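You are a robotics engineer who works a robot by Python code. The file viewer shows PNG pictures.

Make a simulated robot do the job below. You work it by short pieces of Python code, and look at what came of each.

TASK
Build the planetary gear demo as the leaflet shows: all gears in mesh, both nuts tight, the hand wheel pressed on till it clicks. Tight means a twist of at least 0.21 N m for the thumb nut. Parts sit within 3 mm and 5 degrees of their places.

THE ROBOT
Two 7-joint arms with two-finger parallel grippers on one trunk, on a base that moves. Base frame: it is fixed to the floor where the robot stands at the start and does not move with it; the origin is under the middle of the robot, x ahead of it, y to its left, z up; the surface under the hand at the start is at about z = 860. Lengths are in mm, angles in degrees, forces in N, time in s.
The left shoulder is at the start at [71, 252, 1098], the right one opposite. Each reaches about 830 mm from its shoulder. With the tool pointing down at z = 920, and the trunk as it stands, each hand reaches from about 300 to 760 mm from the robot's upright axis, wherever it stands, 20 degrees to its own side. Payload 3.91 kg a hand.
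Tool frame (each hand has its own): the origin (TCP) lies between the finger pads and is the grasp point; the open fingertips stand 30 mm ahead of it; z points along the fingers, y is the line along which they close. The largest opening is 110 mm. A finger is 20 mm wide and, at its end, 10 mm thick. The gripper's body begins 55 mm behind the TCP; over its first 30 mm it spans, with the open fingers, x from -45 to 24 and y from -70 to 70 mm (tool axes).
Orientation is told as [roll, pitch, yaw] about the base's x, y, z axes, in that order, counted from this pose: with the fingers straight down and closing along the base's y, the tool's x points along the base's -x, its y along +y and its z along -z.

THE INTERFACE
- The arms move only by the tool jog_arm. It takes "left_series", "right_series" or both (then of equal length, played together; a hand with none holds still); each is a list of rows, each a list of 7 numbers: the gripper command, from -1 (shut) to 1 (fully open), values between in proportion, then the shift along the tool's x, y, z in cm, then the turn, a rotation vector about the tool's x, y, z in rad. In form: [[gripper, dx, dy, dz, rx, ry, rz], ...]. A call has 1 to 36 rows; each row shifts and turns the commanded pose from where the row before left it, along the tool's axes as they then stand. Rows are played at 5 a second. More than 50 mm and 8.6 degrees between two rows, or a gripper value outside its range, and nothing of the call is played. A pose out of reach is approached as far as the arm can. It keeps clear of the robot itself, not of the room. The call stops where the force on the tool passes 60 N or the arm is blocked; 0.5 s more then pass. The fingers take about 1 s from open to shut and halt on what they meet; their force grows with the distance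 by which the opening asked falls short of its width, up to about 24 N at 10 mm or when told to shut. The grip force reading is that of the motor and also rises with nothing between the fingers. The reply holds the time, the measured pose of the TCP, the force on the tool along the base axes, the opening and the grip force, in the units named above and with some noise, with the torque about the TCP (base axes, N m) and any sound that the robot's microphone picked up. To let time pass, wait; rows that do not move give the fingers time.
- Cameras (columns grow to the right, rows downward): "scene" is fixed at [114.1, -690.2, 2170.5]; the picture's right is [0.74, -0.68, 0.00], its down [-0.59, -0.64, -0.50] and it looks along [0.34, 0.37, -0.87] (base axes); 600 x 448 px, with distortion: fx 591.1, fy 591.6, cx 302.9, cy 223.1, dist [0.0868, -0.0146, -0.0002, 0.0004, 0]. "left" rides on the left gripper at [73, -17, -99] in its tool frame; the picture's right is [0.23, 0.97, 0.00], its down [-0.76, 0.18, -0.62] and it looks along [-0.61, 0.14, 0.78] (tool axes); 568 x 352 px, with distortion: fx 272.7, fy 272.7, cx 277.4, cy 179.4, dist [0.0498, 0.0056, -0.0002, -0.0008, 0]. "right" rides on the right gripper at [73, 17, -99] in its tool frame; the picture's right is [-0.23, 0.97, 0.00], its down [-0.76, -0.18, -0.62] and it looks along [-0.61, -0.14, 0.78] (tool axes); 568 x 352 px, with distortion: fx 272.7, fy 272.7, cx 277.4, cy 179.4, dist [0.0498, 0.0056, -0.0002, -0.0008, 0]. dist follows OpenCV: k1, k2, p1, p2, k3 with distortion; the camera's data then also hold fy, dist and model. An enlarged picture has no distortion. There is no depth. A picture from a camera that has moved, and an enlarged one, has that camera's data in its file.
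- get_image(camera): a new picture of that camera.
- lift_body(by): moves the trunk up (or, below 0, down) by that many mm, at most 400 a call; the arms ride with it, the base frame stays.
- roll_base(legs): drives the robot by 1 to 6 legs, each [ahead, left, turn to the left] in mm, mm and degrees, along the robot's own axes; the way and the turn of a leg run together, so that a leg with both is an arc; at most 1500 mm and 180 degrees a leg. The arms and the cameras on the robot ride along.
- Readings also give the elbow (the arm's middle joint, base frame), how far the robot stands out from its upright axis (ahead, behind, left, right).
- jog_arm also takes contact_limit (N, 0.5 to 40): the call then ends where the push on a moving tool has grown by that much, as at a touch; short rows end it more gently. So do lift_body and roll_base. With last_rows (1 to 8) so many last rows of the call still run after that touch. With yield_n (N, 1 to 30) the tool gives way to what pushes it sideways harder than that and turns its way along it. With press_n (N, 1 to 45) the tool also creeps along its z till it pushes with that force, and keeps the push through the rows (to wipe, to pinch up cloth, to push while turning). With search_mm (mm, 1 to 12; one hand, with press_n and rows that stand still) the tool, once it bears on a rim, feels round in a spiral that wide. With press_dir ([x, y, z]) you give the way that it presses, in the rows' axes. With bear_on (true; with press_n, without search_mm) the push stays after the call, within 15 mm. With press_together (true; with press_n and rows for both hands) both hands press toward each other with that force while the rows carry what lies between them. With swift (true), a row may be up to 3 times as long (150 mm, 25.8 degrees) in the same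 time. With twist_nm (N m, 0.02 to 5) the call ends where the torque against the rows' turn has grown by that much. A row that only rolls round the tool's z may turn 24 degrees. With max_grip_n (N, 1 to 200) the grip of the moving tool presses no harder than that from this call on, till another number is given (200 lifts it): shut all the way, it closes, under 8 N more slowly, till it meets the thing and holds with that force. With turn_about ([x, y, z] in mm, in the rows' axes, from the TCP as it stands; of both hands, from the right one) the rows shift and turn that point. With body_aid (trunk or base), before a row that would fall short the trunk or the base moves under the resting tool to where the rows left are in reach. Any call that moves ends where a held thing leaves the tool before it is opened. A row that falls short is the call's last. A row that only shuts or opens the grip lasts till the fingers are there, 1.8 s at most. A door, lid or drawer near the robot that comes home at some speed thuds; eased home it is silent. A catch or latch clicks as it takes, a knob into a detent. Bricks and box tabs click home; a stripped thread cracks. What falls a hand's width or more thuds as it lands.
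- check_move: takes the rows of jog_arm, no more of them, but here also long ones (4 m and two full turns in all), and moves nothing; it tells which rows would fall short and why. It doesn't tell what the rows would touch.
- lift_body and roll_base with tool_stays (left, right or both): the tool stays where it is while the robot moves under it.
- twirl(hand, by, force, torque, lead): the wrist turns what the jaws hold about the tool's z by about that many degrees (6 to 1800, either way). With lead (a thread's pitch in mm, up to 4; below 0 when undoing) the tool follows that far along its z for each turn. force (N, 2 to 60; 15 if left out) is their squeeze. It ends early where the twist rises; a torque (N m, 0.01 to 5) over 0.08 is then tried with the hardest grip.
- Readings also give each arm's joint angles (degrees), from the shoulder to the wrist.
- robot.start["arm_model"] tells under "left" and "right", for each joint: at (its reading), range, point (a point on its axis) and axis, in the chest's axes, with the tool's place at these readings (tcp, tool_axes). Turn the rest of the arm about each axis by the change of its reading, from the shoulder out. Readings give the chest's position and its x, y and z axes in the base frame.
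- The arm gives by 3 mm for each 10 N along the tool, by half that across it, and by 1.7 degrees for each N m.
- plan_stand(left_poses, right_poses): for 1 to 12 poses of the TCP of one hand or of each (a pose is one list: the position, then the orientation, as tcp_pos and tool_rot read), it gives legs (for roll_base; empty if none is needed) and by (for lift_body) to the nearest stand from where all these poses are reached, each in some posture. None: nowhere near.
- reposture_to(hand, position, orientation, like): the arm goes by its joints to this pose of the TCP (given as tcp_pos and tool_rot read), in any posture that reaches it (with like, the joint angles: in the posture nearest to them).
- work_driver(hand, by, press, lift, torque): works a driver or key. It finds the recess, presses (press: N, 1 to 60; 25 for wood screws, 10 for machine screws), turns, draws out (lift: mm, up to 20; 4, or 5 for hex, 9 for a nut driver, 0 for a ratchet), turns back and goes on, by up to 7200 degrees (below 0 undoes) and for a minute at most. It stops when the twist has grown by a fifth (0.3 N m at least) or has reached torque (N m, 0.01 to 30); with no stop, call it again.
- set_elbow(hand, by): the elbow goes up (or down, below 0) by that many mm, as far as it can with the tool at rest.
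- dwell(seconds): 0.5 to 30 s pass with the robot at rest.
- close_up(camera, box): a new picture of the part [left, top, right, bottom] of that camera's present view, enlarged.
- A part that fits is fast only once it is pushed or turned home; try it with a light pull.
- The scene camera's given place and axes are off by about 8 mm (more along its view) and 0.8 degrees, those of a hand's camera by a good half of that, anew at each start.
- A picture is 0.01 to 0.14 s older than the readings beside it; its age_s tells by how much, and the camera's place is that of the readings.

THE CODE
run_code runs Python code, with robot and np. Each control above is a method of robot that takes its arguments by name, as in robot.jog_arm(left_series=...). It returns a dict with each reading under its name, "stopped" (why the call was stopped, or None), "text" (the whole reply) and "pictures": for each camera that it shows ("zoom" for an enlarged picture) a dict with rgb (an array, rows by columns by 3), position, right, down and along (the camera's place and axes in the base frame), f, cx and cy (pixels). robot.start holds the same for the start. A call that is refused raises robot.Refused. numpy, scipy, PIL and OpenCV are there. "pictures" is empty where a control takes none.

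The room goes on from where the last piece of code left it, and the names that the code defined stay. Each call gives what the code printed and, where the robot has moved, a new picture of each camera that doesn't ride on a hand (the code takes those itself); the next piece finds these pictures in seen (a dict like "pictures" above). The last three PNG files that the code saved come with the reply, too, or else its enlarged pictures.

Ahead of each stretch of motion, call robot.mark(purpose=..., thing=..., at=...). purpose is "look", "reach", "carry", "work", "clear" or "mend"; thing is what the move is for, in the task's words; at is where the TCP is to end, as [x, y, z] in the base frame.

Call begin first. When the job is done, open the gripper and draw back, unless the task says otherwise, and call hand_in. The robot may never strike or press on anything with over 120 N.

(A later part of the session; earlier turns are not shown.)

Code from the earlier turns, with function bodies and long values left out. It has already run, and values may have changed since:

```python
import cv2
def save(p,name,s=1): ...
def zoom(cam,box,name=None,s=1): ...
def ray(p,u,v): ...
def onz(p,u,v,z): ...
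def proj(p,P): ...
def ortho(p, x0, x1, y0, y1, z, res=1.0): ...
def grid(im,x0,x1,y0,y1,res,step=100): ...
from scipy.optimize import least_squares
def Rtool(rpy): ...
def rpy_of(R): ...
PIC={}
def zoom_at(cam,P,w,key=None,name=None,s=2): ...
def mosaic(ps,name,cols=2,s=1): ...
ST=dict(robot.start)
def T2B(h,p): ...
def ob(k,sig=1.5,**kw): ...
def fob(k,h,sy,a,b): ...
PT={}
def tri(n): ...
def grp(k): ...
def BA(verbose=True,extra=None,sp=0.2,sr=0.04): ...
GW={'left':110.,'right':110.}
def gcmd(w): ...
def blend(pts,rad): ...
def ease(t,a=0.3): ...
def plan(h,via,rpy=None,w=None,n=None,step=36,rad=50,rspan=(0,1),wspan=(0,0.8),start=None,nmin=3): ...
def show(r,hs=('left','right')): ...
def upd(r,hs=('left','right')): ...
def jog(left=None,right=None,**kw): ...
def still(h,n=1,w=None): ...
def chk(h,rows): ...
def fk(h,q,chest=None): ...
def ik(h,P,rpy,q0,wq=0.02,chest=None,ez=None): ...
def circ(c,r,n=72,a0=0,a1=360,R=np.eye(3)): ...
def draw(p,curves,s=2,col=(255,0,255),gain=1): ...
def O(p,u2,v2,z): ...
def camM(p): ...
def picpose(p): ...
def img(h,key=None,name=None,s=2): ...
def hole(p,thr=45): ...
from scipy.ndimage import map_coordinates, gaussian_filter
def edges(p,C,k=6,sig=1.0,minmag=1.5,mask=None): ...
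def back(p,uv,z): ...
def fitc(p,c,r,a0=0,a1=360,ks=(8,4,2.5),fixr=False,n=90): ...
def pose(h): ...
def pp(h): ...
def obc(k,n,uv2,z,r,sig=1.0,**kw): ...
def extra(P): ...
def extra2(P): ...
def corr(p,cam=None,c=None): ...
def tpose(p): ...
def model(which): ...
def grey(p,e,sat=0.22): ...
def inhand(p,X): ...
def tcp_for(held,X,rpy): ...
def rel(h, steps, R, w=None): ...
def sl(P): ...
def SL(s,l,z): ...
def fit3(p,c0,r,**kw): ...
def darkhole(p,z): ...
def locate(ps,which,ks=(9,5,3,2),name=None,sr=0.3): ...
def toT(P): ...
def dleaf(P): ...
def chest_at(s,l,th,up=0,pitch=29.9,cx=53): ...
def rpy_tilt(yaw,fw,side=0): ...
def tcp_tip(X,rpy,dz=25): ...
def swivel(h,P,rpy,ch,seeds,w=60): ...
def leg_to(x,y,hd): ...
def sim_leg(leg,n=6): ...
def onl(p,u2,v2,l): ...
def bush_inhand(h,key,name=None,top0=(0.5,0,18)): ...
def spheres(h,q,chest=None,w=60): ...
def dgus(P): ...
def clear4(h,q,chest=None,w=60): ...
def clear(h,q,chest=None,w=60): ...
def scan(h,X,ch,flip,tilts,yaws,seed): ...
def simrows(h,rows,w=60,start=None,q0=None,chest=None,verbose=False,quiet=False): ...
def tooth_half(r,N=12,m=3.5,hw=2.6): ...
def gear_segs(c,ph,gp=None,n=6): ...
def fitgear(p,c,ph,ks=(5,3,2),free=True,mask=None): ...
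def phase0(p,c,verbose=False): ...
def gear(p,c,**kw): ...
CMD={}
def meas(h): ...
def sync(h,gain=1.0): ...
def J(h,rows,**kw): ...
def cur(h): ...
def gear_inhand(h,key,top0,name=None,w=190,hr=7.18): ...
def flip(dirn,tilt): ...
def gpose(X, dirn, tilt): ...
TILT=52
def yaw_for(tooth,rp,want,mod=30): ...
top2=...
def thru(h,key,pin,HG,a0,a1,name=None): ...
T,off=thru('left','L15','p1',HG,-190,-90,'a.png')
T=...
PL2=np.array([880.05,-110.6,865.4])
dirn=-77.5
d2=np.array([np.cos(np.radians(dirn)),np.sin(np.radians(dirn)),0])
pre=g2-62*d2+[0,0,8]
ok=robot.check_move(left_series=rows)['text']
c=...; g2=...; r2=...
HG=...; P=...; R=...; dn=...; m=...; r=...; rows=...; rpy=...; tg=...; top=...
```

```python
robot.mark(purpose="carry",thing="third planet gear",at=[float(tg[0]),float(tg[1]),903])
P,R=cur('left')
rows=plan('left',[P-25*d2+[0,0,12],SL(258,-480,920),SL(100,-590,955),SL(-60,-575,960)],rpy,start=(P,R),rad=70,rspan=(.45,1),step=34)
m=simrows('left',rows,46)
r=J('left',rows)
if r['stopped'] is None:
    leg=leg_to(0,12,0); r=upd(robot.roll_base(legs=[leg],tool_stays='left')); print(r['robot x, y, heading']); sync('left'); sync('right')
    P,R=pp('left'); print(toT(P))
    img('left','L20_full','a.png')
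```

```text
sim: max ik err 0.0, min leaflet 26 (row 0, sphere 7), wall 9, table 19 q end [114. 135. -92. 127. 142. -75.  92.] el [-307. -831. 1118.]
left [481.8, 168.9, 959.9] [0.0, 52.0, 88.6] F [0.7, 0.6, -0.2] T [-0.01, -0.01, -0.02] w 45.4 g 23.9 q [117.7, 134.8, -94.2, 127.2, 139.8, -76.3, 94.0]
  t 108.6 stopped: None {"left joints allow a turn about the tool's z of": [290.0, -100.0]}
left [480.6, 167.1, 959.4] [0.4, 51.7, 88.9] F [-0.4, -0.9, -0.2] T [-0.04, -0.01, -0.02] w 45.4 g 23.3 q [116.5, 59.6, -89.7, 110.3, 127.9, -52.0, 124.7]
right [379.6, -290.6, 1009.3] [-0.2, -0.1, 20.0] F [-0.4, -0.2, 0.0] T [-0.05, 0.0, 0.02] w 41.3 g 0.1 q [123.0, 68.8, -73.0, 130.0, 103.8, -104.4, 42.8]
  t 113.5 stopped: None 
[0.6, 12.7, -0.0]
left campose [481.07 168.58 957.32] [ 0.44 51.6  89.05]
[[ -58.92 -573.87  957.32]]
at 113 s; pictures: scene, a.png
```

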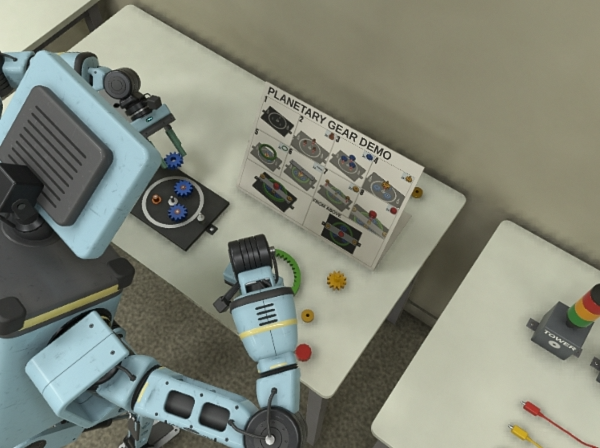

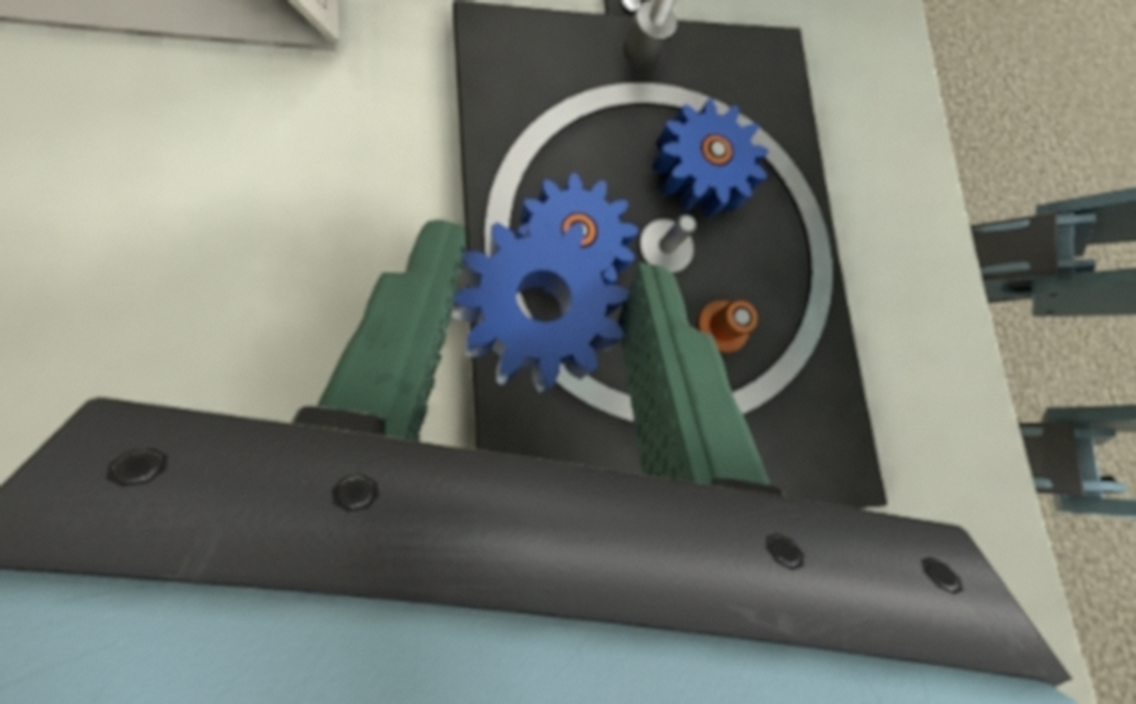

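```python
z=zoom_at('scene',PT['pc'],100,'S14_plate')
phs=[gear(z,PT[n]-[0,0,.5],ks=(3,2))[1] for n in ('p1','p3')]; print('scene phases',phs)
a=zoom_at('left',PT['pc'],330,'L20_ring'); T=locate(a,['ri','ro','pc','wash','p2','p3'],ks=(12,7,4,2))
print('p3 by left',gear(a,PT['p3']-[0,0,.5],ks=(3,2)))
top2,tooth,dn_=gear_inhand('left','L20_pl',top,hr=7.3); HG=(top+top2)/2+14*dn
rpy=yaw_for(tooth,rpy,11.5); tg=tcp_for(HG,PT['p2']+[0,0,4.5],rpy); print(rpy,tg)
r=J('left',plan('left',[tg+[0,0,30],tg],rpy,start=T,rad=25,n=7))
T,off=thru('left','L21','p2',HG,-160,-60,'a.png'); t=T[1]@tooth; ph=np.degrees(np.arctan2(t[1],t[0]))%30; print('phase',ph)
if np.linalg.norm(off[:2])<2.0 and off[2]>2:
    r=J('left',rel('left',[(-off[0],-off[1],-1),(0,0,-off[2]),(0,0,-4),(0,0,-4),(0,0,-3.5),(0,0,-2.2)],T[1]),contact_limit=8)
    a=zoom_at('left',PT['p2'],540,'L22_ring'); T=locate(a,['ri','ro','pc','wash']); print('offset',T[0]+T[1]@HG-PT['p2'])
    b=zoom_at('left',PT['pc'],330,'L22_b','b.png')
```

```text
scene phases [np.float64(11.69), np.float64(11.76)]
ri:151/0.10 ro:172/0.04 pc:24/0.12 wash:42/0.05 
 d [-0.83 -0.75 -2.42 -0.09 -0.11 -0.05] true pose [482.56 168.73 959.57] [ 0.31 51.49 89.01]
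p3 by left (array([411.06,  55.84, 887.9 ]), np.float64(11.74), np.float64(2.52), np.float64(0.23), 138, np.float64(11.8))
hole (array([480.77, 152.03, 942.24]), np.float64(0.022436456008220862), 88) in hand [-1.54 -0.15 22.34] teeth (array([480.79, 151.95, 942.24]), np.float64(11.6), np.float64(2.31), np.float64(0.1), 73, np.float64(11.6))
[np.float64(0.3418846410112217), np.float64(51.830294341338785), np.float64(88.8746434446216)] [396.7  143.4  921.89]
left [396.9, 141.4, 921.2] [0.6, 52.1, 88.8] F [-0.3, 0.0, -1.0] T [0.01, 0.0, 0.01] w 45.4 g 23.2 q [113.3, 64.9, -94.8, 128.1, 116.2, -40.3, 134.3]
  t 115.1 stopped: None {"left joints allow a turn about the tool's z of": [310.0, -40.0]}
ri:154/0.16 ro:186/0.04 pc:24/0.12 wash:21/0.14 
 d [-2.12  0.19 -2.01 -0.07 -0.21 -0.05] true pose [396.72 143.77 921.31] [ 0.7  51.88 88.77]
model offset [-0.21  0.35  3.93] pin [-0.23  0.17  0.  ] (np.float64(0.006761192796172821), 90) gear [-0.09 -0.07  0.  ] (np.float64(0.008073034713416138), 90) direct [-0.07  0.11  3.93]
phase 11.111788352935582
left [396.6, 141.4, 904.3] [0.5, 52.1, 88.7] F [0.6, 0.6, 0.2] T [-0.02, 0.0, -0.01] w 45.4 g 23.3 q [111.1, 64.3, -95.6, 127.3, 114.8, -38.9, 132.9]
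  t 116.8 stopped: None {"left joints allow a turn about the tool's z of": [310.0, -40.0]}
ri:141/0.12 ro:145/0.05 pc:24/0.15 wash:32/0.08 
 d [-1.08  0.42 -1.26 -0.05 -0.15 -0.02] true pose [397.29 143.2  903.95] [ 0.57 51.93 88.61]
offset [  0.39  -0.25 -13.42]
at 117 s; pictures: scene, a.png, b.png
```

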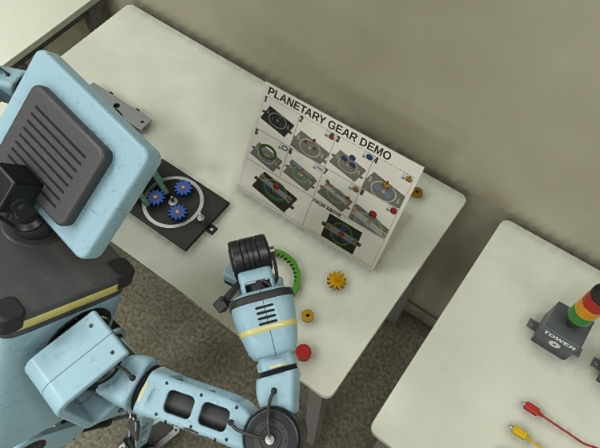

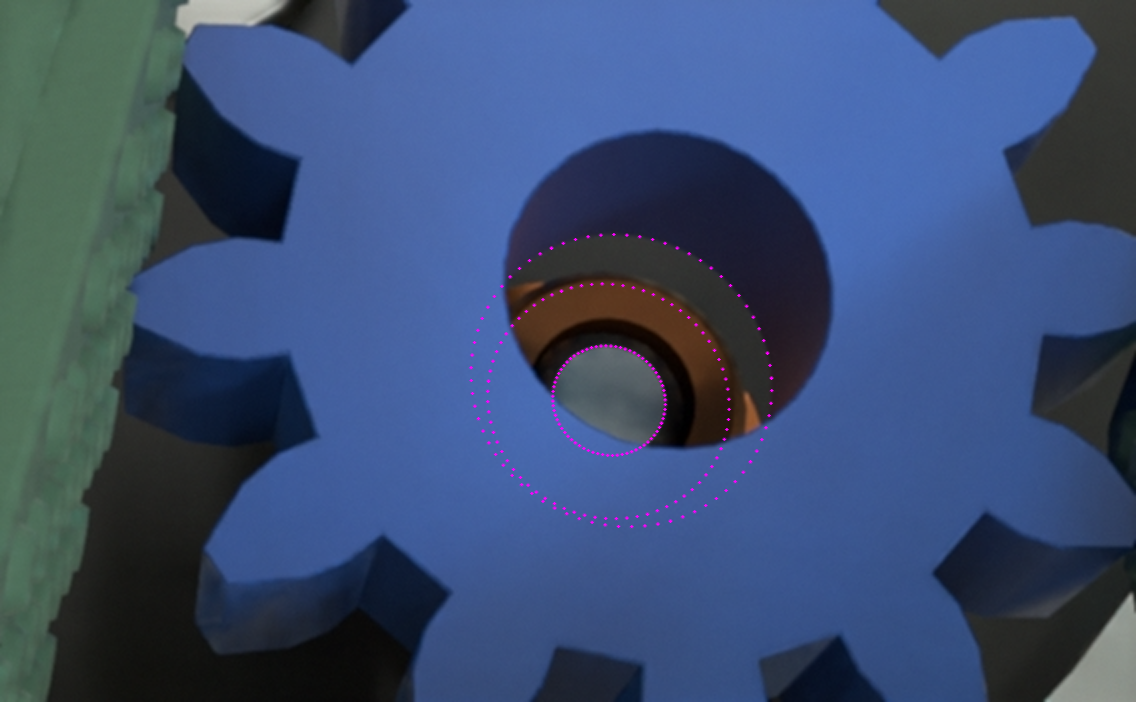

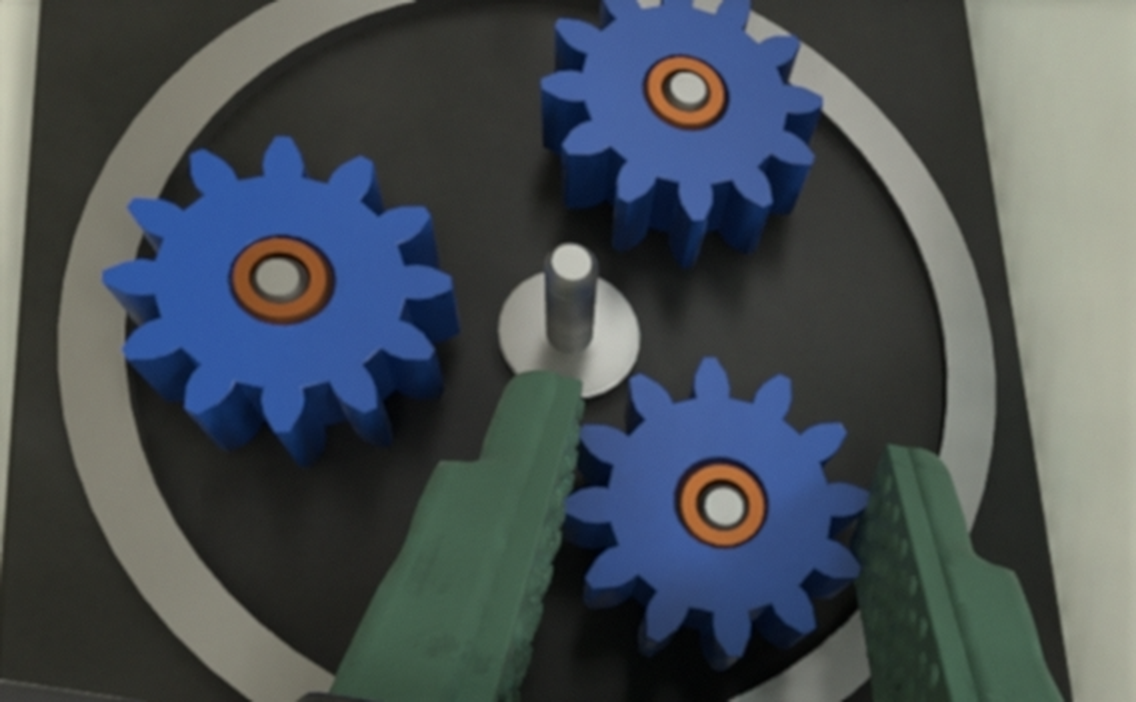

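```python
robot.mark(purpose="clear",thing="third planet gear",at=[425,305,985])
GW['left']=54
rows=still('left',2)+plan('left',[T[0]+[0,2,70],[425,305,985]],[0,65,92],w=62,start=(T[0],CMD['left'][1]),rad=40,rspan=(.35,1),wspan=(.5,1))
simrows('left',rows); r=J('left',rows)
XS=np.array([579.9,-341.5,873])
robot.mark(purpose="reach",thing="sun gear",at=[579.9,-341.5,905.5])
r=J('right',plan('right',[[XS[0],XS[1],985],[XS[0],XS[1],945]],[0,0,20],w=40,start=cur('right'),rad=45)); P,R=pp('right')
a=zoom_at('right',XS+[0,0,8],170,'R20_sun'); g=gear(a,XS,ks=(10,6,3,2)); print(g)
save(draw(a,gear_segs(g[0],g[1])+[circ(g[0],8),circ(g[0]+[0,0,19],7),circ(g[0]+[0,0,28],4)]),'a.png')
b=zoom_at('left',PT['pc'],220,'L23_plate'); T=locate(b,['ri','ro','pc','wash','sL','sR'],ks=(12,7,4,2),name='b.png')
z=zoom_at('scene',PT['pc'],100,'S15_plate','c.png')
for n in ('p1','p2','p3'): print(n,gear(z,PT[n]-[0,0,.5],ks=(3,2)),gear(b,PT[n]-[0,0,.5],ks=(3,2)))
```

```text
sim: max ik err 0.0, min leaflet 168 (row 0, sphere 32), wall 345, table 33 q end [108.  85. -83. 113. 151. -61.  99.] el [ -307. -1062.  1090.]
left [423.5, 304.7, 983.9] [-0.6, 65.1, 91.6] F [0.0, 0.3, -0.4] T [-0.01, 0.0, -0.02] w 62.0 g 0.2 q [106.3, 85.2, -81.9, 112.8, 150.7, -60.9, 99.0]
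  t 119.6 stopped: None {"left joints allow a turn about the tool's z of": [270.0, -70.0]}
right [579.4, -340.9, 945.9] [-0.2, -0.1, 20.0] F [0.5, -0.6, 0.3] T [-0.02, 0.01, 0.04] w 41.3 g 0.1 q [115.7, 50.4, -78.0, 83.4, 86.2, -98.4, 12.1]
  t 122.0 stopped: None {"right joints allow a turn about the tool's z of": [160.0, -180.0]}
right campose [ 579.7  -340.8   944.22] [-0.07 -0.13 20.12]
(array([ 579.01, -340.66,  873.  ]), np.float64(30.46), np.float64(2.33), np.float64(0.13), 83, np.float64(30.0))
ri:184/0.09 ro:210/0.04 pc:5/0.18 wash:31/0.15 sL:22/0.29 
 d [-2.3   0.95 -3.64 -0.17 -0.21 -0.02] true pose [424.77 306.42 984.23] [-0.52 64.73 91.56]
p1 (array([464.36, 103.33, 887.9 ]), np.float64(11.65), np.float64(2.44), np.float64(0.197), 140, np.float64(11.7)) (array([464.84, 103.51, 887.9 ]), np.float64(11.44), np.float64(2.55), np.float64(0.204), 140, np.float64(11.4))
p2 (array([396.32, 126.02, 887.9 ]), np.float64(11.62), np.float64(2.43), np.float64(0.208), 142, np.float64(11.6)) (array([396.82, 126.57, 887.9 ]), np.float64(11.28), np.float64(2.52), np.float64(0.2), 141, np.float64(11.2))
p3 (array([410.37,  55.46, 887.9 ]), np.float64(11.75), np.float64(2.42), np.float64(0.212), 144, np.float64(11.7)) (array([410.64,  56.37, 887.9 ]), np.float64(11.45), np.float64(2.55), np.float64(0.199), 134, np.float64(11.5))
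at 122 s; pictures: scene, a.png, b.png, c.png
```

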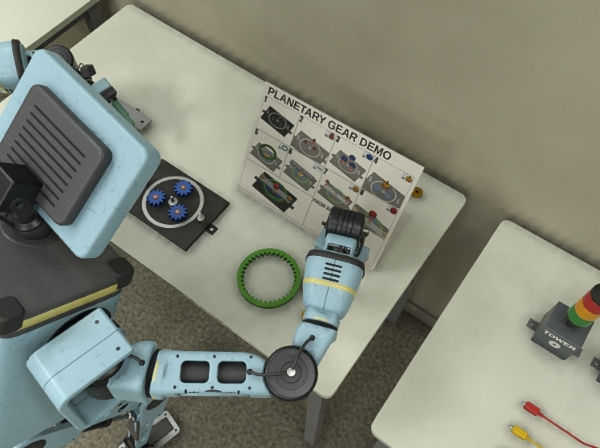

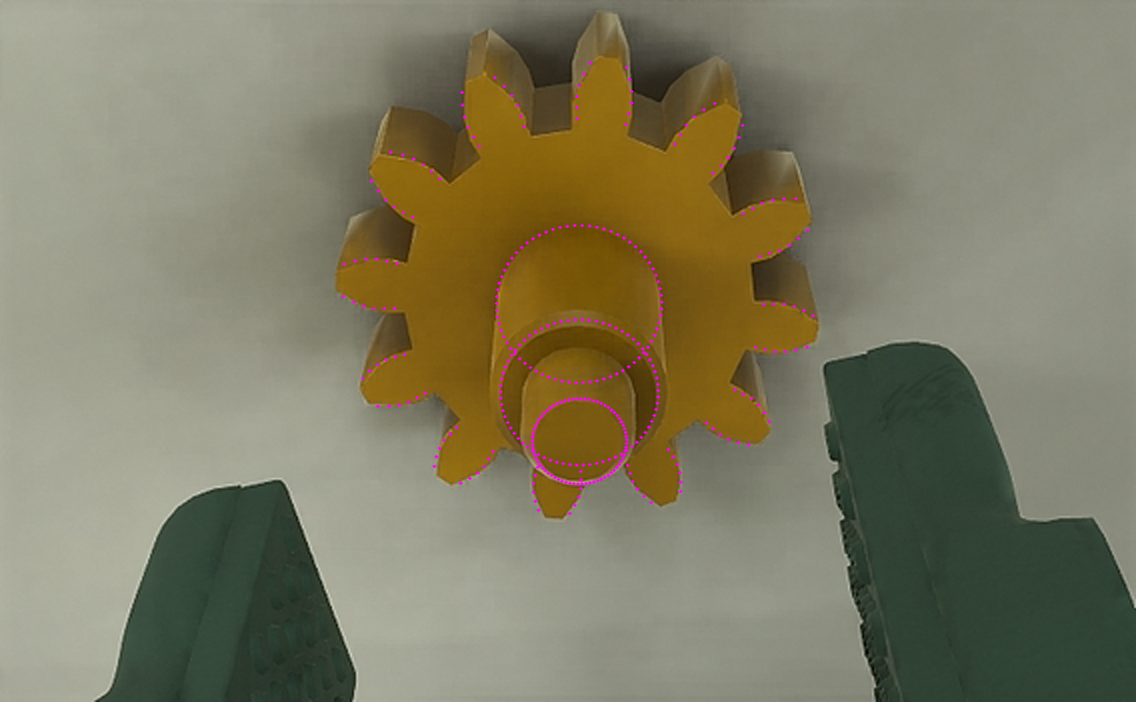

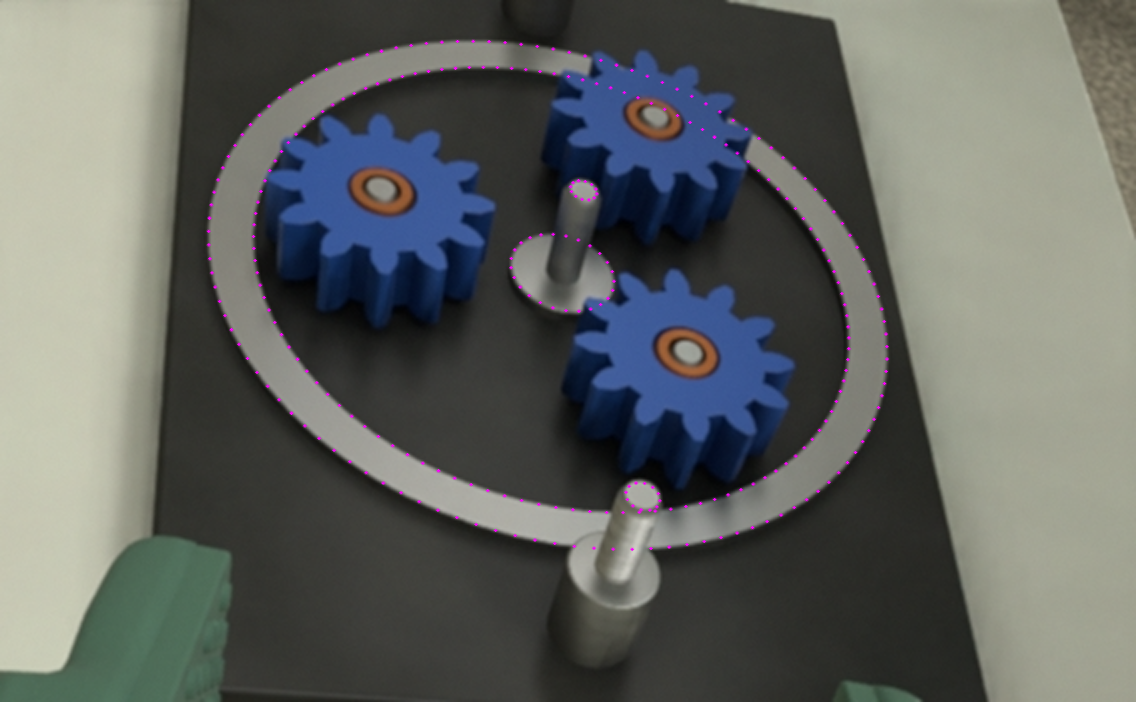

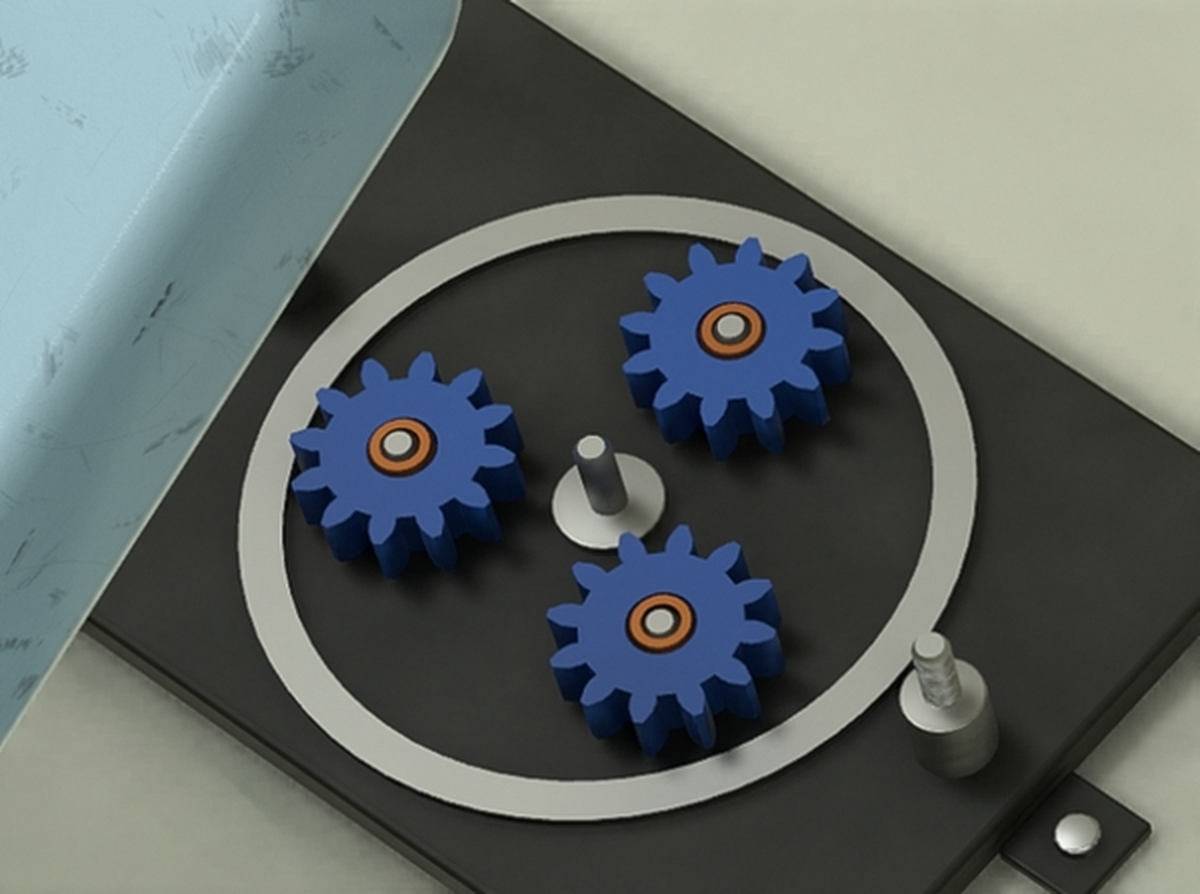

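```python
XS=g[0].copy()
r=J('right',plan('right',[[XS[0],XS[1],930],[XS[0],XS[1],905.5]],[0,0,20],start=cur('right'),n=5)); P,R=pp('right')
a=zoom_at('right',XS+[0,0,5],190,'R21_sun'); g=gear(a,XS,ks=(10,6,3,2)); print(g,inhand(a,g[0]))
if np.linalg.norm(inhand(a,g[0])[:2])<3 and g[3]<0.2:
    r=J('right',still('right',1,0)); P,R=pose('right')
    a=zoom_at('right',XS+[0,0,5],190,'R22_sun'); g=gear(a,P+R@(inhand(PIC['R21_sun'],g[0])*[1,0,1]),ks=(6,3,2)); top=inhand(a,g[0]); print(g,top)
    save(draw(a,gear_segs(g[0],g[1])+[circ(g[0],8),circ(g[0]+[0,0,20],7),circ(g[0]+[0,0,28],4)]),'a.png')
    tooth=R.T@np.array([np.cos(np.radians(g[1])),np.sin(np.radians(g[1])),0]); dn=R.T@[0,0,-1.]; HS=top+14*dn
    e0=rpy_of(meas('right')[1]); rpy=yaw_for(tooth,[e0[0],e0[1],45.5],26.0); tg=tcp_for(HS,PT['pc']+[0,0,7],rpy); print(rpy,tg)
    if 13<ST['right_width']<17:
        robot.mark(purpose="carry",thing="sun gear",at=[float(tg[0]),float(tg[1]),921]); P,R=cur('right')
        r=J('right',plan('right',[[P[0],P[1],990],[tg[0],tg[1],995],tg],rpy,start=(P,R),rad=45,step=42)); pp('right')
        a=zoom_at('right',PT['pc'],500,'R23_ring'); T=locate(a,['ri','ro','sR','sL','p3','p2'],name='b.png')
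        print('offset',T[0]+T[1]@HS-PT['pc'])
        b=zoom_at('left',PT['pc'],220,'L24_plate'); locate(b,['ri','ro','sL'],ks=(12,7,4,2))
        c_=zoom_at('left',PT['pc']+[0,0,8],95,'L24_sun','c.png'); c_['d']=b['d']
```

```text
right [580.0, -340.6, 908.7] [-0.2, -0.1, 20.0] F [0.2, -0.3, -0.3] T [0.01, 0.01, -0.03] w 41.3 g 0.1 q [111.8, 50.5, -78.5, 83.6, 84.2, -94.7, 12.0]
  t 123.5 stopped: None {"right joints allow a turn about the tool's z of": [160.0, -180.0]}
right campose [ 581.15 -339.74  907.06] [ 0.03 -0.18 20.02]
(array([ 579.63, -340.  ,  873.  ]), np.float64(0.41), np.float64(2.27), np.float64(0.132), 79, np.float64(0.0)) [ 1.62  0.26 34.05]
right [580.0, -340.6, 908.8] [-0.2, -0.1, 20.0] F [-0.1, 0.3, 0.0] T [0.03, -0.01, -0.01] w 15.0 g 24.0 q [111.8, 50.4, -78.5, 83.5, 84.2, -94.7, 12.0]
  t 124.2 stopped: None {'left_mean force': [-0.01, -0.01, 0.0], 'right_mean force': [0.17, -0.06, -0.01], "right joints allow a turn about the tool's z of": [160.0, -180.0]}
code52:10: RuntimeWarning: Mean of empty slice.
  tot=tot+(-(d-d[m].mean())*m*np.exp(12j*np.radians(np.arange(720)/2))).sum()
numpy/_core/_methods.py:144: RuntimeWarning: invalid value encountered in divide
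  ret = ret.dtype.type(ret / rcount)
Traceback (most recent call last):
  File "code70", line 6, in <module>
    a=zoom_at('right',XS+[0,0,5],190,'R22_sun'); g=gear(a,P+R@(inhand(PIC['R21_sun'],g[0])*[1,0,1]),ks=(6,3,2)); top=inhand(a,g[0]); print(g,top)
                                                   ~~~~^^^^^^^^^^^^^^^^^^^^^^^^^^^^^^^^^^^^^^^^^^^^^^^^^^^^^^^^
  File "code52", line 12, in gear
    def gear(p,c,**kw): ph=phase0(p,c); return fitgear(p,c,ph,**kw)+(round(ph,1),)
                                               ~~~~~~~^^^^^^^^^^^^^
  File "code50", line 21, in fitgear
    s=least_squares(f,[c[0],c[1],ph,hw],loss='cauchy',f_scale=sc_*k/5)
ValueError: Initial guess is outside of provided bounds
at 124 s; pictures: scene, 459_zoom.png, 464_zoom.png
```

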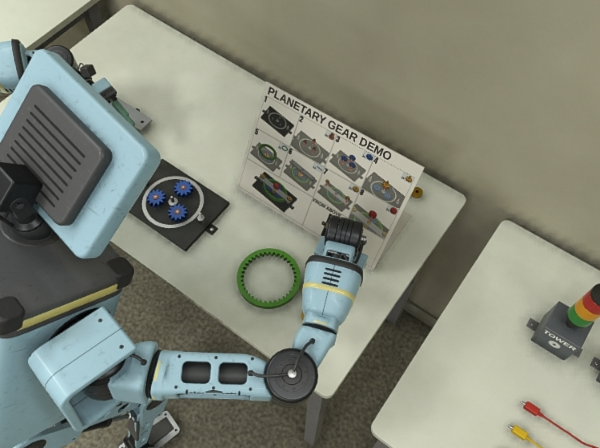

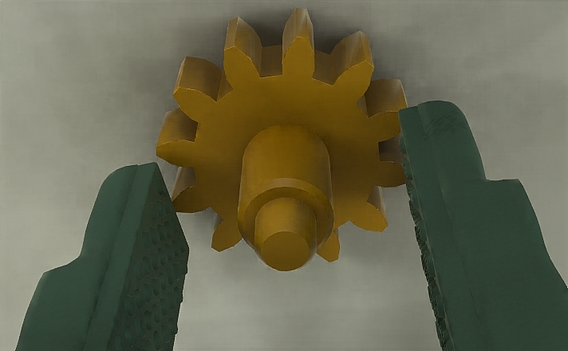

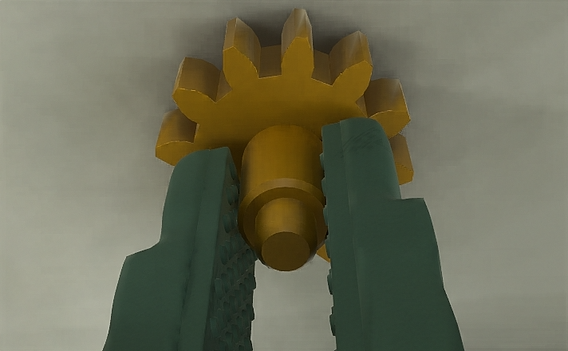

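```python
def nogreen(p):
    g=p['rgb'].astype(float); m=((g[...,1]>g[...,0]*1.15)&(g[...,2]>g[...,0]*0.95)&(g[...,1]>g[...,2])).astype(np.uint8); return cv2.dilate(cv2.morphologyEx(m,cv2.MORPH_OPEN,np.ones((3,3))),np.ones((9,9)))==0
a=PIC['R22_sun']; P,R=pose('right')
g=fitgear(a,g[0],0.4,ks=(5,3,2),mask=nogreen(a)); top=inhand(a,g[0]); print(g,top)
tooth=R.T@np.array([np.cos(np.radians(g[1])),np.sin(np.radians(g[1])),0]); dn=R.T@[0,0,-1.]; HS=top+14*dn
e0=rpy_of(meas('right')[1]); rpy=yaw_for(tooth,[e0[0],e0[1],45.5],26.0); tg=tcp_for(HS,PT['pc']+[0,0,7],rpy); print(rpy,tg)
robot.mark(purpose="carry",thing="sun gear",at=[float(tg[0]),float(tg[1]),922]); P,R=cur('right')
r=J('right',plan('right',[[P[0],P[1],990],[tg[0],tg[1],995],tg],rpy,start=(P,R),rad=45,step=42)); pp('right')
a=zoom_at('right',PT['pc'],500,'R23_ring'); T=locate(a,['ri','ro','sR','sL','p3','p2'],name='b.png')
print('offset',T[0]+T[1]@HS-PT['pc'])
b=zoom_at('left',PT['pc'],220,'L24_plate'); locate(b,['ri','ro','sL'],ks=(12,7,4,2))
c_=zoom_at('left',PT['pc']+[0,0,8],95,'L24_sun'); c_['d']=b['d']
Xt=T[0]+T[1]@top; t=T[1]@tooth; ph=np.degrees(np.arctan2(t[1],t[0]))%30; print(ph)
save(draw(c_,gear_segs(Xt,ph)+[circ(PT['pc'],2.8),circ(PT['wash'],4)]),'c.png')
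```

```text
(array([ 579.63, -340.29,  873.  ]), np.float64(0.22), np.float64(2.26), np.float64(0.11), 43) [ 1.84 -0.01 34.06]
[np.float64(-0.07786089605068441), np.float64(-0.1464603535776337), np.float64(45.797902897311644)] [425.21  96.51 949.55]
right [422.4, 95.3, 949.2] [-0.1, 0.1, 45.6] F [0.4, -0.9, 0.2] T [0.01, -0.01, -0.03] w 15.0 g 24.0 q [122.2, 0.0, -85.4, 92.3, 92.5, -94.6, 46.7]
  t 128.5 stopped: None {"right joints allow a turn about the tool's z of": [120.0, -210.0]}
right campose [423.59  95.57 948.86] [-0.02  0.13 45.47]
ri:131/0.11 ro:147/0.05 sR:18/0.17 sL:21/0.12 
 d [ 1.38  0.24 -1.19 -0.07 -0.09 -0.08] true pose [422.59  96.33 950.03] [-0.16  0.09 45.48]
offset [-2.72 -0.36  7.49]
ri:175/0.05 ro:203/0.03 sL:17/0.18 
 d [-2.88  0.92 -3.63 -0.16 -0.15  0.09] true pose [425.19 306.84 983.74] [-0.49 64.75 91.46]
25.680307432323097
at 129 s; pictures: scene, b.png, c.png
```

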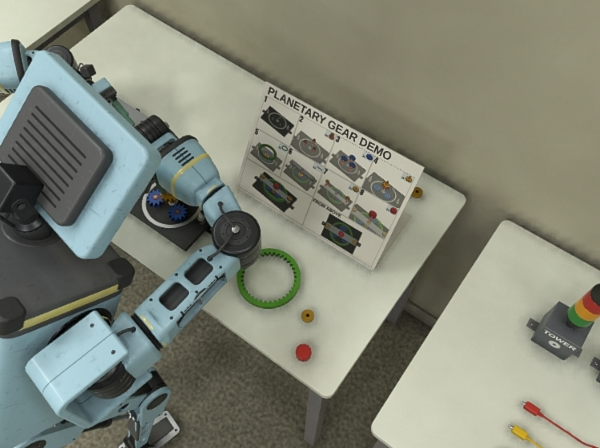

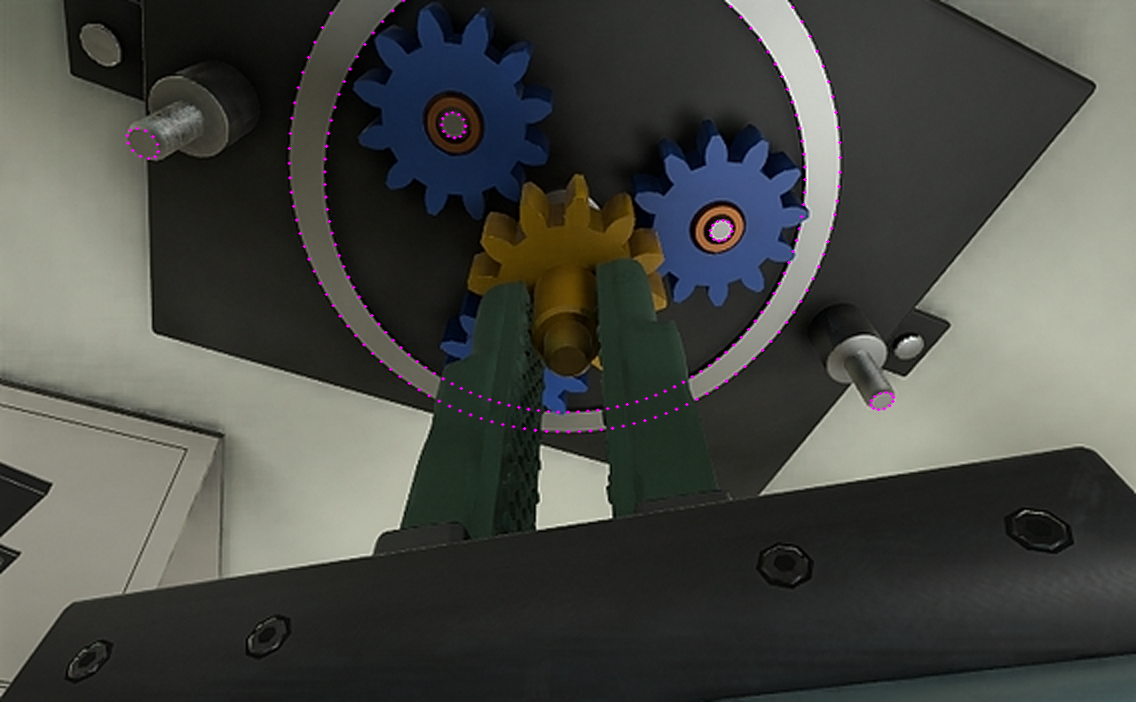

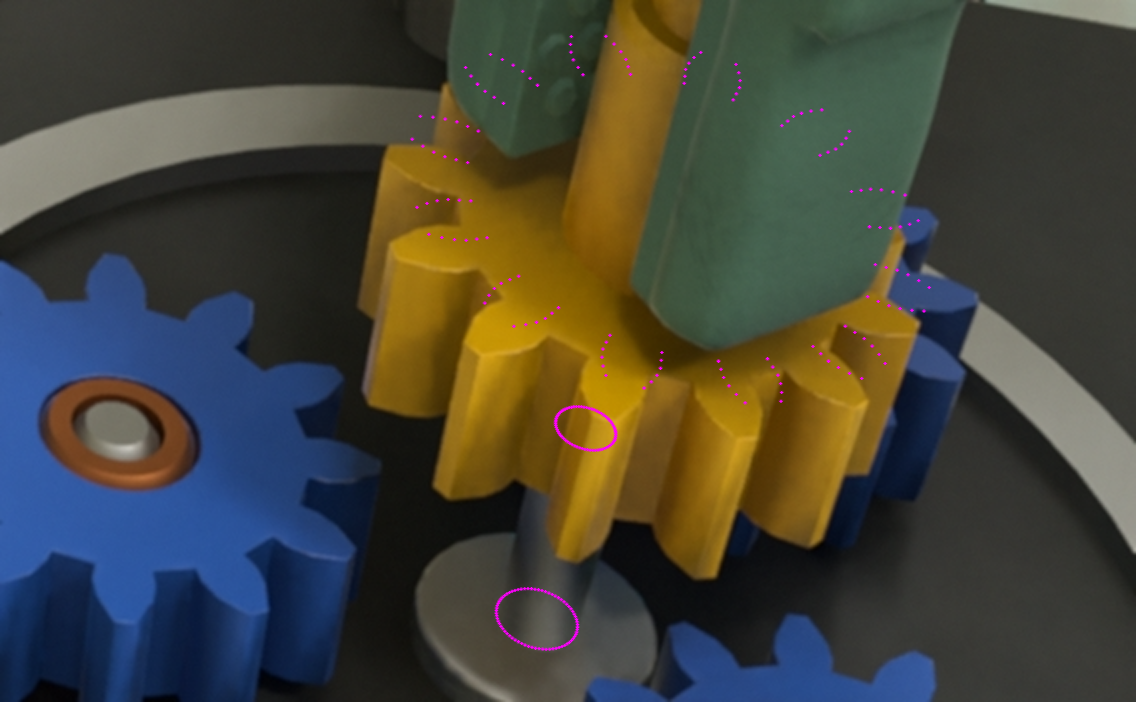

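```python
pr=zoom_at('right',Xt,190,'R23_sun'); pr['d']=PIC['R23_ring']['d']; pl=PIC['L24_sun']
def yellow(p):
    g=p['rgb'].astype(float); m=((g[...,0]>g[...,2]*2)&(g[...,1]>g[...,0]*0.58)).astype(np.uint8); return (cv2.dilate(m,np.ones((5,5)))>0)&nogreen(p)
def two(pa,pb,X,fa,fb):
    for it in range(3):
        ga=fa(pa,X); gb=fb(pb,X); A=np.zeros((3,3)); b=np.zeros(3); L=[]
        for p,g in ((pa,ga),(pb,gb)):
            o=corr(p)['position']; d=(g[0]-o)/np.linalg.norm(g[0]-o); M=np.eye(3)-np.outer(d,d); A+=M; b+=M@o; L.append((M,o))
        X=np.linalg.solve(A,b)
    print(ga,gb,'miss',[round(np.linalg.norm(M@(X-o)),2) for M,o in L]); return X,ga,gb
o=corr(pr)['position']; X0=o+(Xt-o)*(Xt[2]-2.2-o[2])/(Xt[2]-o[2])
X,ga,gb=two(pr,pl,X0,lambda p,X:fitgear(p,X,ph,ks=(4,3,2),mask=yellow(p)),lambda p,X:fitgear(p,X,ph,ks=(6,3,2),mask=yellow(p)))
print(X,X-[0,0,14]-PT['pc']); top=inhand(pr,X); HS=top+14*dn; print(top)
print('p1 by left',fitc(pl,PT['p1'],2.8,ks=(6,3,2)),PT['p1'])
save(draw(pl,gear_segs(X,gb[1])+[circ(X,8),circ(X-[0,0,14],23.7),circ(PT['wash'],4),circ(PT['p1'],2.8)]),'c.png')
```

```text
(array([422.56,  95.67, 913.54]), np.float64(26.05), np.float64(2.37), np.float64(0.104), 51) (array([422.51,  95.69, 913.54]), np.float64(26.19), np.float64(2.52), np.float64(0.094), 52) miss [np.float64(0.03), np.float64(0.03)]
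[422.53  95.67 913.54] [-1.52  0.49  5.06]
[ 0.45 -0.32 36.49]
p1 by left (array([465.14, 103.03, 888.4 ]), np.float64(2.779812036529204), np.float64(0.03712637209125491), 82) [465.2  103.36 888.4 ]
at 129 s; pictures: c.png
```

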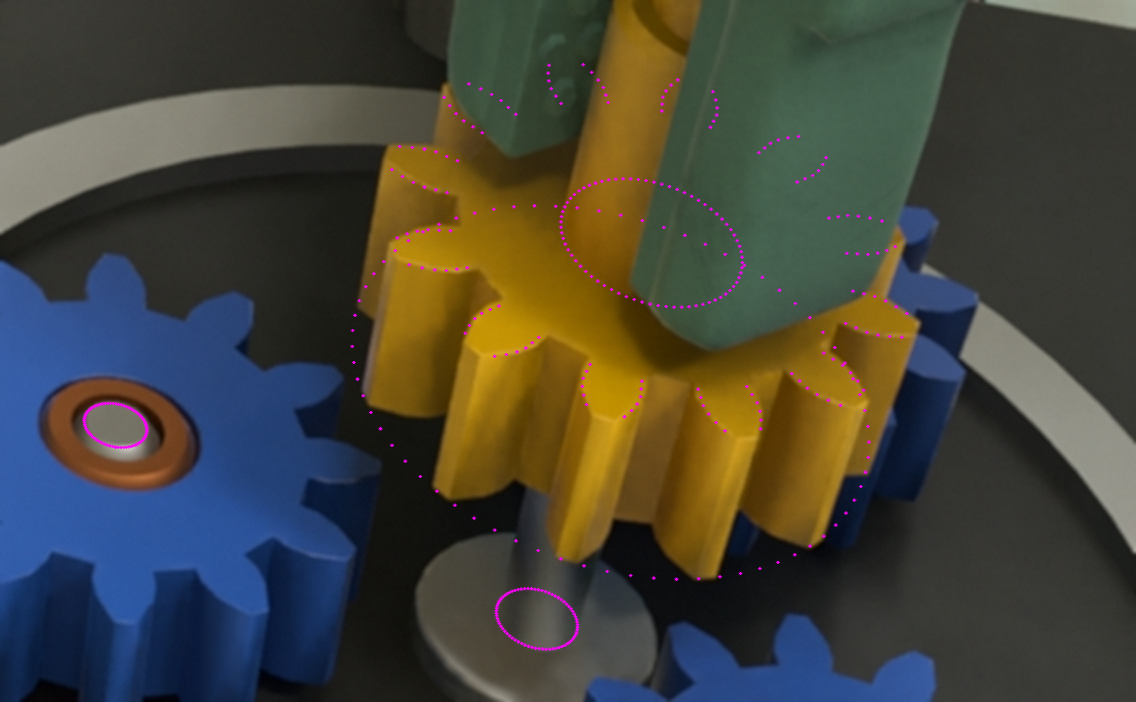

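```python
r=J('right',rel('right',[(1.6,-.55,-2.5)],T[1]))
a=zoom_at('right',PT['pc'],500,'R24_ring'); T=locate(a,['ri','ro','sR','sL','p3','p2'])
off=T[0]+T[1]@HS-PT['pc']; t=T[1]@tooth; print('offset',off,np.degrees(np.arctan2(t[1],t[0]))%30+0.4)
if np.linalg.norm(off[:2])<1.5:
    r=J('right',rel('right',[(-off[0],-off[1],-1),(0,0,-off[2]),(0,0,-3),(0,0,-3),(0,0,-3),(0,0,-4),(0,0,-4),(0,0,-3)],T[1]),contact_limit=7)
    a=zoom_at('right',PT['pc'],540,'R25_ring'); T=locate(a,['ri','ro','sR','sL','p3','p2'],name='a.png'); print('offset',T[0]+T[1]@HS-PT['pc'])
    b=zoom_at('left',PT['pc'],170,'L25_plate','b.png')
```

```text
right [424.3, 94.0, 949.4] [-0.1, 0.1, 45.6] F [1.0, -0.1, -1.3] T [-0.01, -0.01, 0.0] w 15.0 g 24.5 q [122.1, 0.2, -85.5, 92.3, 92.4, -94.5, 46.4]
  t 129.2 stopped: None {"right joints allow a turn about the tool's z of": [140.0, -210.0]}
ri:126/0.10 ro:148/0.05 sR:18/0.17 sL:22/0.13 
 d [ 0.17  0.06 -2.56 -0.17 -0.2  -0.06] true pose [424.1   95.03 948.94] [-0.21  0.07 45.45]
offset [ 0.03 -0.91  3.97] 26.05245849280081
right [425.4, 94.3, 922.2] [-0.1, 0.1, 45.6] F [0.0, -0.7, 1.8] T [0.02, 0.03, -0.03] w 15.0 g 23.6 q [119.7, 0.2, -87.3, 92.4, 89.9, -92.8, 46.4]
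  t 131.2 stopped: None {"right joints allow a turn about the tool's z of": [120.0, -210.0]}
ri:124/0.11 ro:150/0.06 sR:22/0.16 sL:16/0.29 
 d [-0.9  -0.82 -0.83  0.05 -0.27  0.04] true pose [424.61  95.88 923.84] [-0.19  0.14 45.28]
offset [  0.48  -0.1  -21.12]
at 131 s; pictures: scene, a.png, b.png
```

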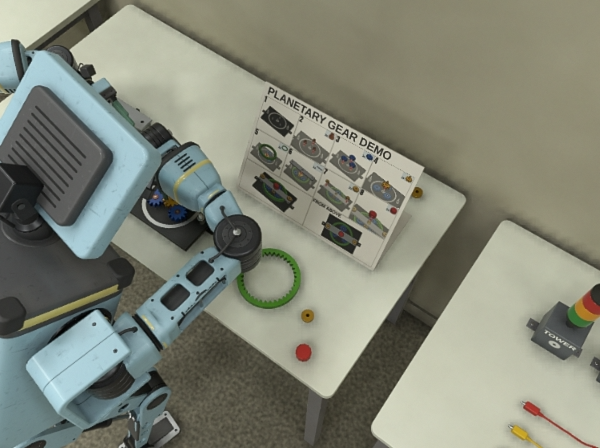

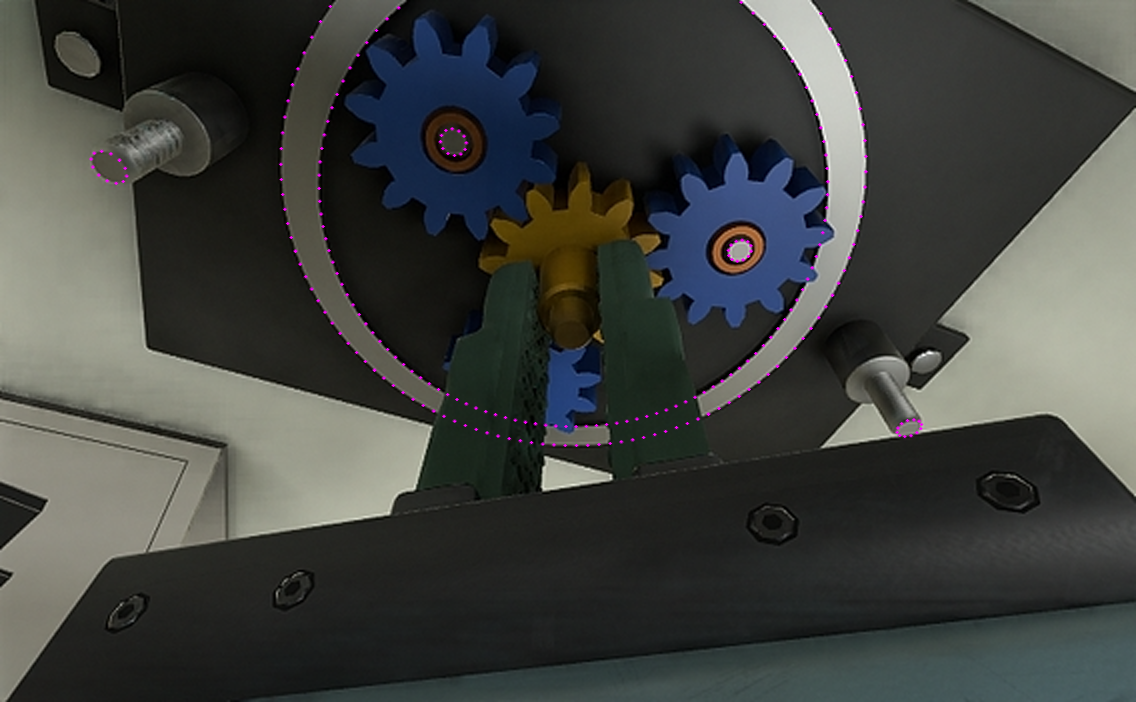

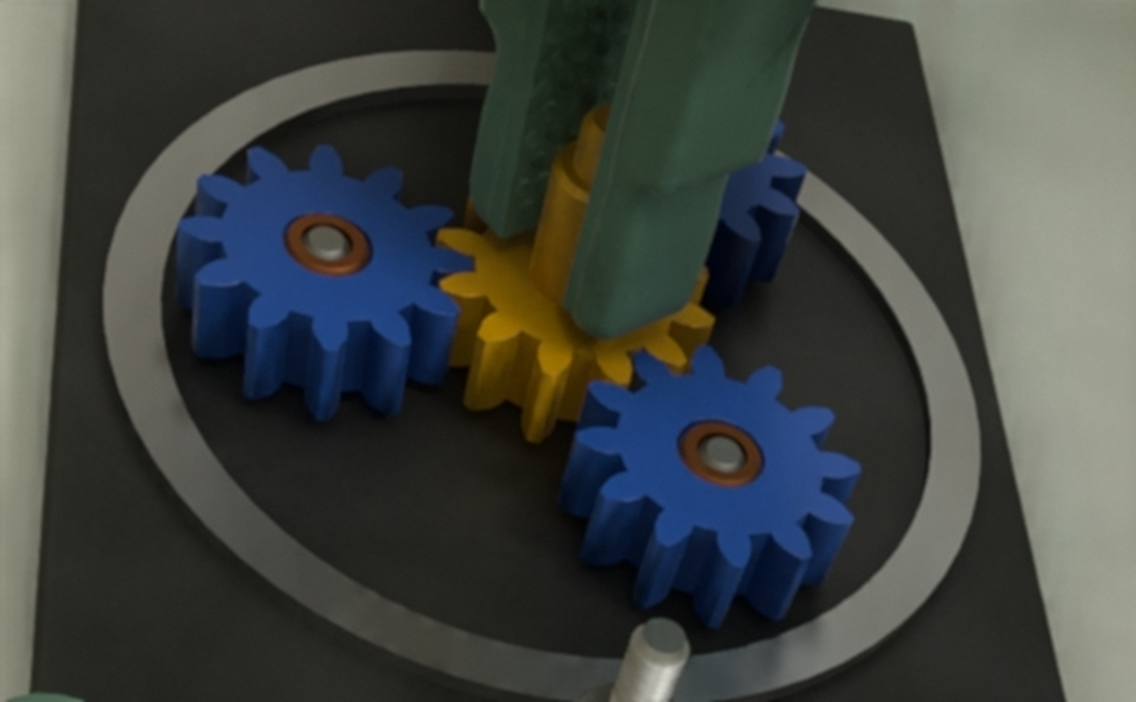

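```python
RG=dict(ri=60.5,rr=67.3,ro=76.0,h0=3.1,k=0.40)
def ring_pts(ph,n=5):
    segs=[]
    for k in range(36):
        a=np.radians(ph+10*k); r=np.linspace(RG['ri']+1,RG['rr']-1,n)
        for s in (-1,1):
            t=a+s*(RG['h0']-RG['k']*(r-63))/r; segs.append(np.stack([r*np.cos(t),r*np.sin(t),0*r],1))
    return segs
def ring_phase0(p,c,Rm=np.eye(3)):
    q=corr(p); g=gaussian_filter(p['rgb'].astype(np.float32),(.7,.7,0)); H,W=g.shape[:2]; N=1440
    def samp(X):
        uv=proj(q,X); ok=(uv[:,0]>0)&(uv[:,0]<W-1)&(uv[:,1]>0)&(uv[:,1]<H-1)
        return np.stack([map_coordinates(g[...,i],[uv[:,1],uv[:,0]],order=1,mode='nearest') for i in range(3)],1),ok
    ref,ok0=samp(circ(c,71,N,R=Rm)); ok0&=(ref[:,1]>ref[:,2]*1.8)&(ref[:,1]>ref[:,0]*1.2); tot=0
    for r_ in (63,64,65):
        v,ok=samp(circ(c,r_,N,R=Rm)); d=np.minimum(np.linalg.norm(v-ref,axis=1)/np.linalg.norm(ref,axis=1),0.2); m=ok&ok0
        tot=tot+((d-d[m].mean())*m*np.exp(36j*np.radians(np.arange(N)*360/N))).sum()
    return np.degrees(np.angle(tot))/36%10
ims=[]
for k,pts in (('R0_ring',((247,360),(600,26),(535,613),(880,385))),('R19_ring',((328,340),(600,104),(540,522),(838,280)))):
    p=PIC[k]; X=np.array([O(p,*uv,872.5) for uv in pts]); s=least_squares(lambda x:np.linalg.norm(X[:,:2]-x[:2],axis=1)-x[2],[465,-226,76]); print(s.x)
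    c=fitc(p,[*s.x[:2],872.5],s.x[2],-80,100,ks=(4,2),n=200); ph=ring_phase0(p,c[0]); print(c,ph)
    ims.append(draw(p,[c[0]+s_ for s_ in ring_pts(ph,3)]+[circ(c[0],c[1],120)]))
mosaic(ims,'a.png',1)
```

```text
[ 465.48 -225.34   75.59]
(array([ 465.56, -225.32,  872.5 ]), np.float64(75.9844864007667), np.float64(0.032628095283854464), 179) 6.975908434055368
[ 465.21 -225.25   75.5 ]
(array([ 465.58, -225.49,  872.5 ]), np.float64(75.85720538315023), np.float64(0.05134976722013107), 151) 6.756470210742659
at 131 s; pictures: a.png
```

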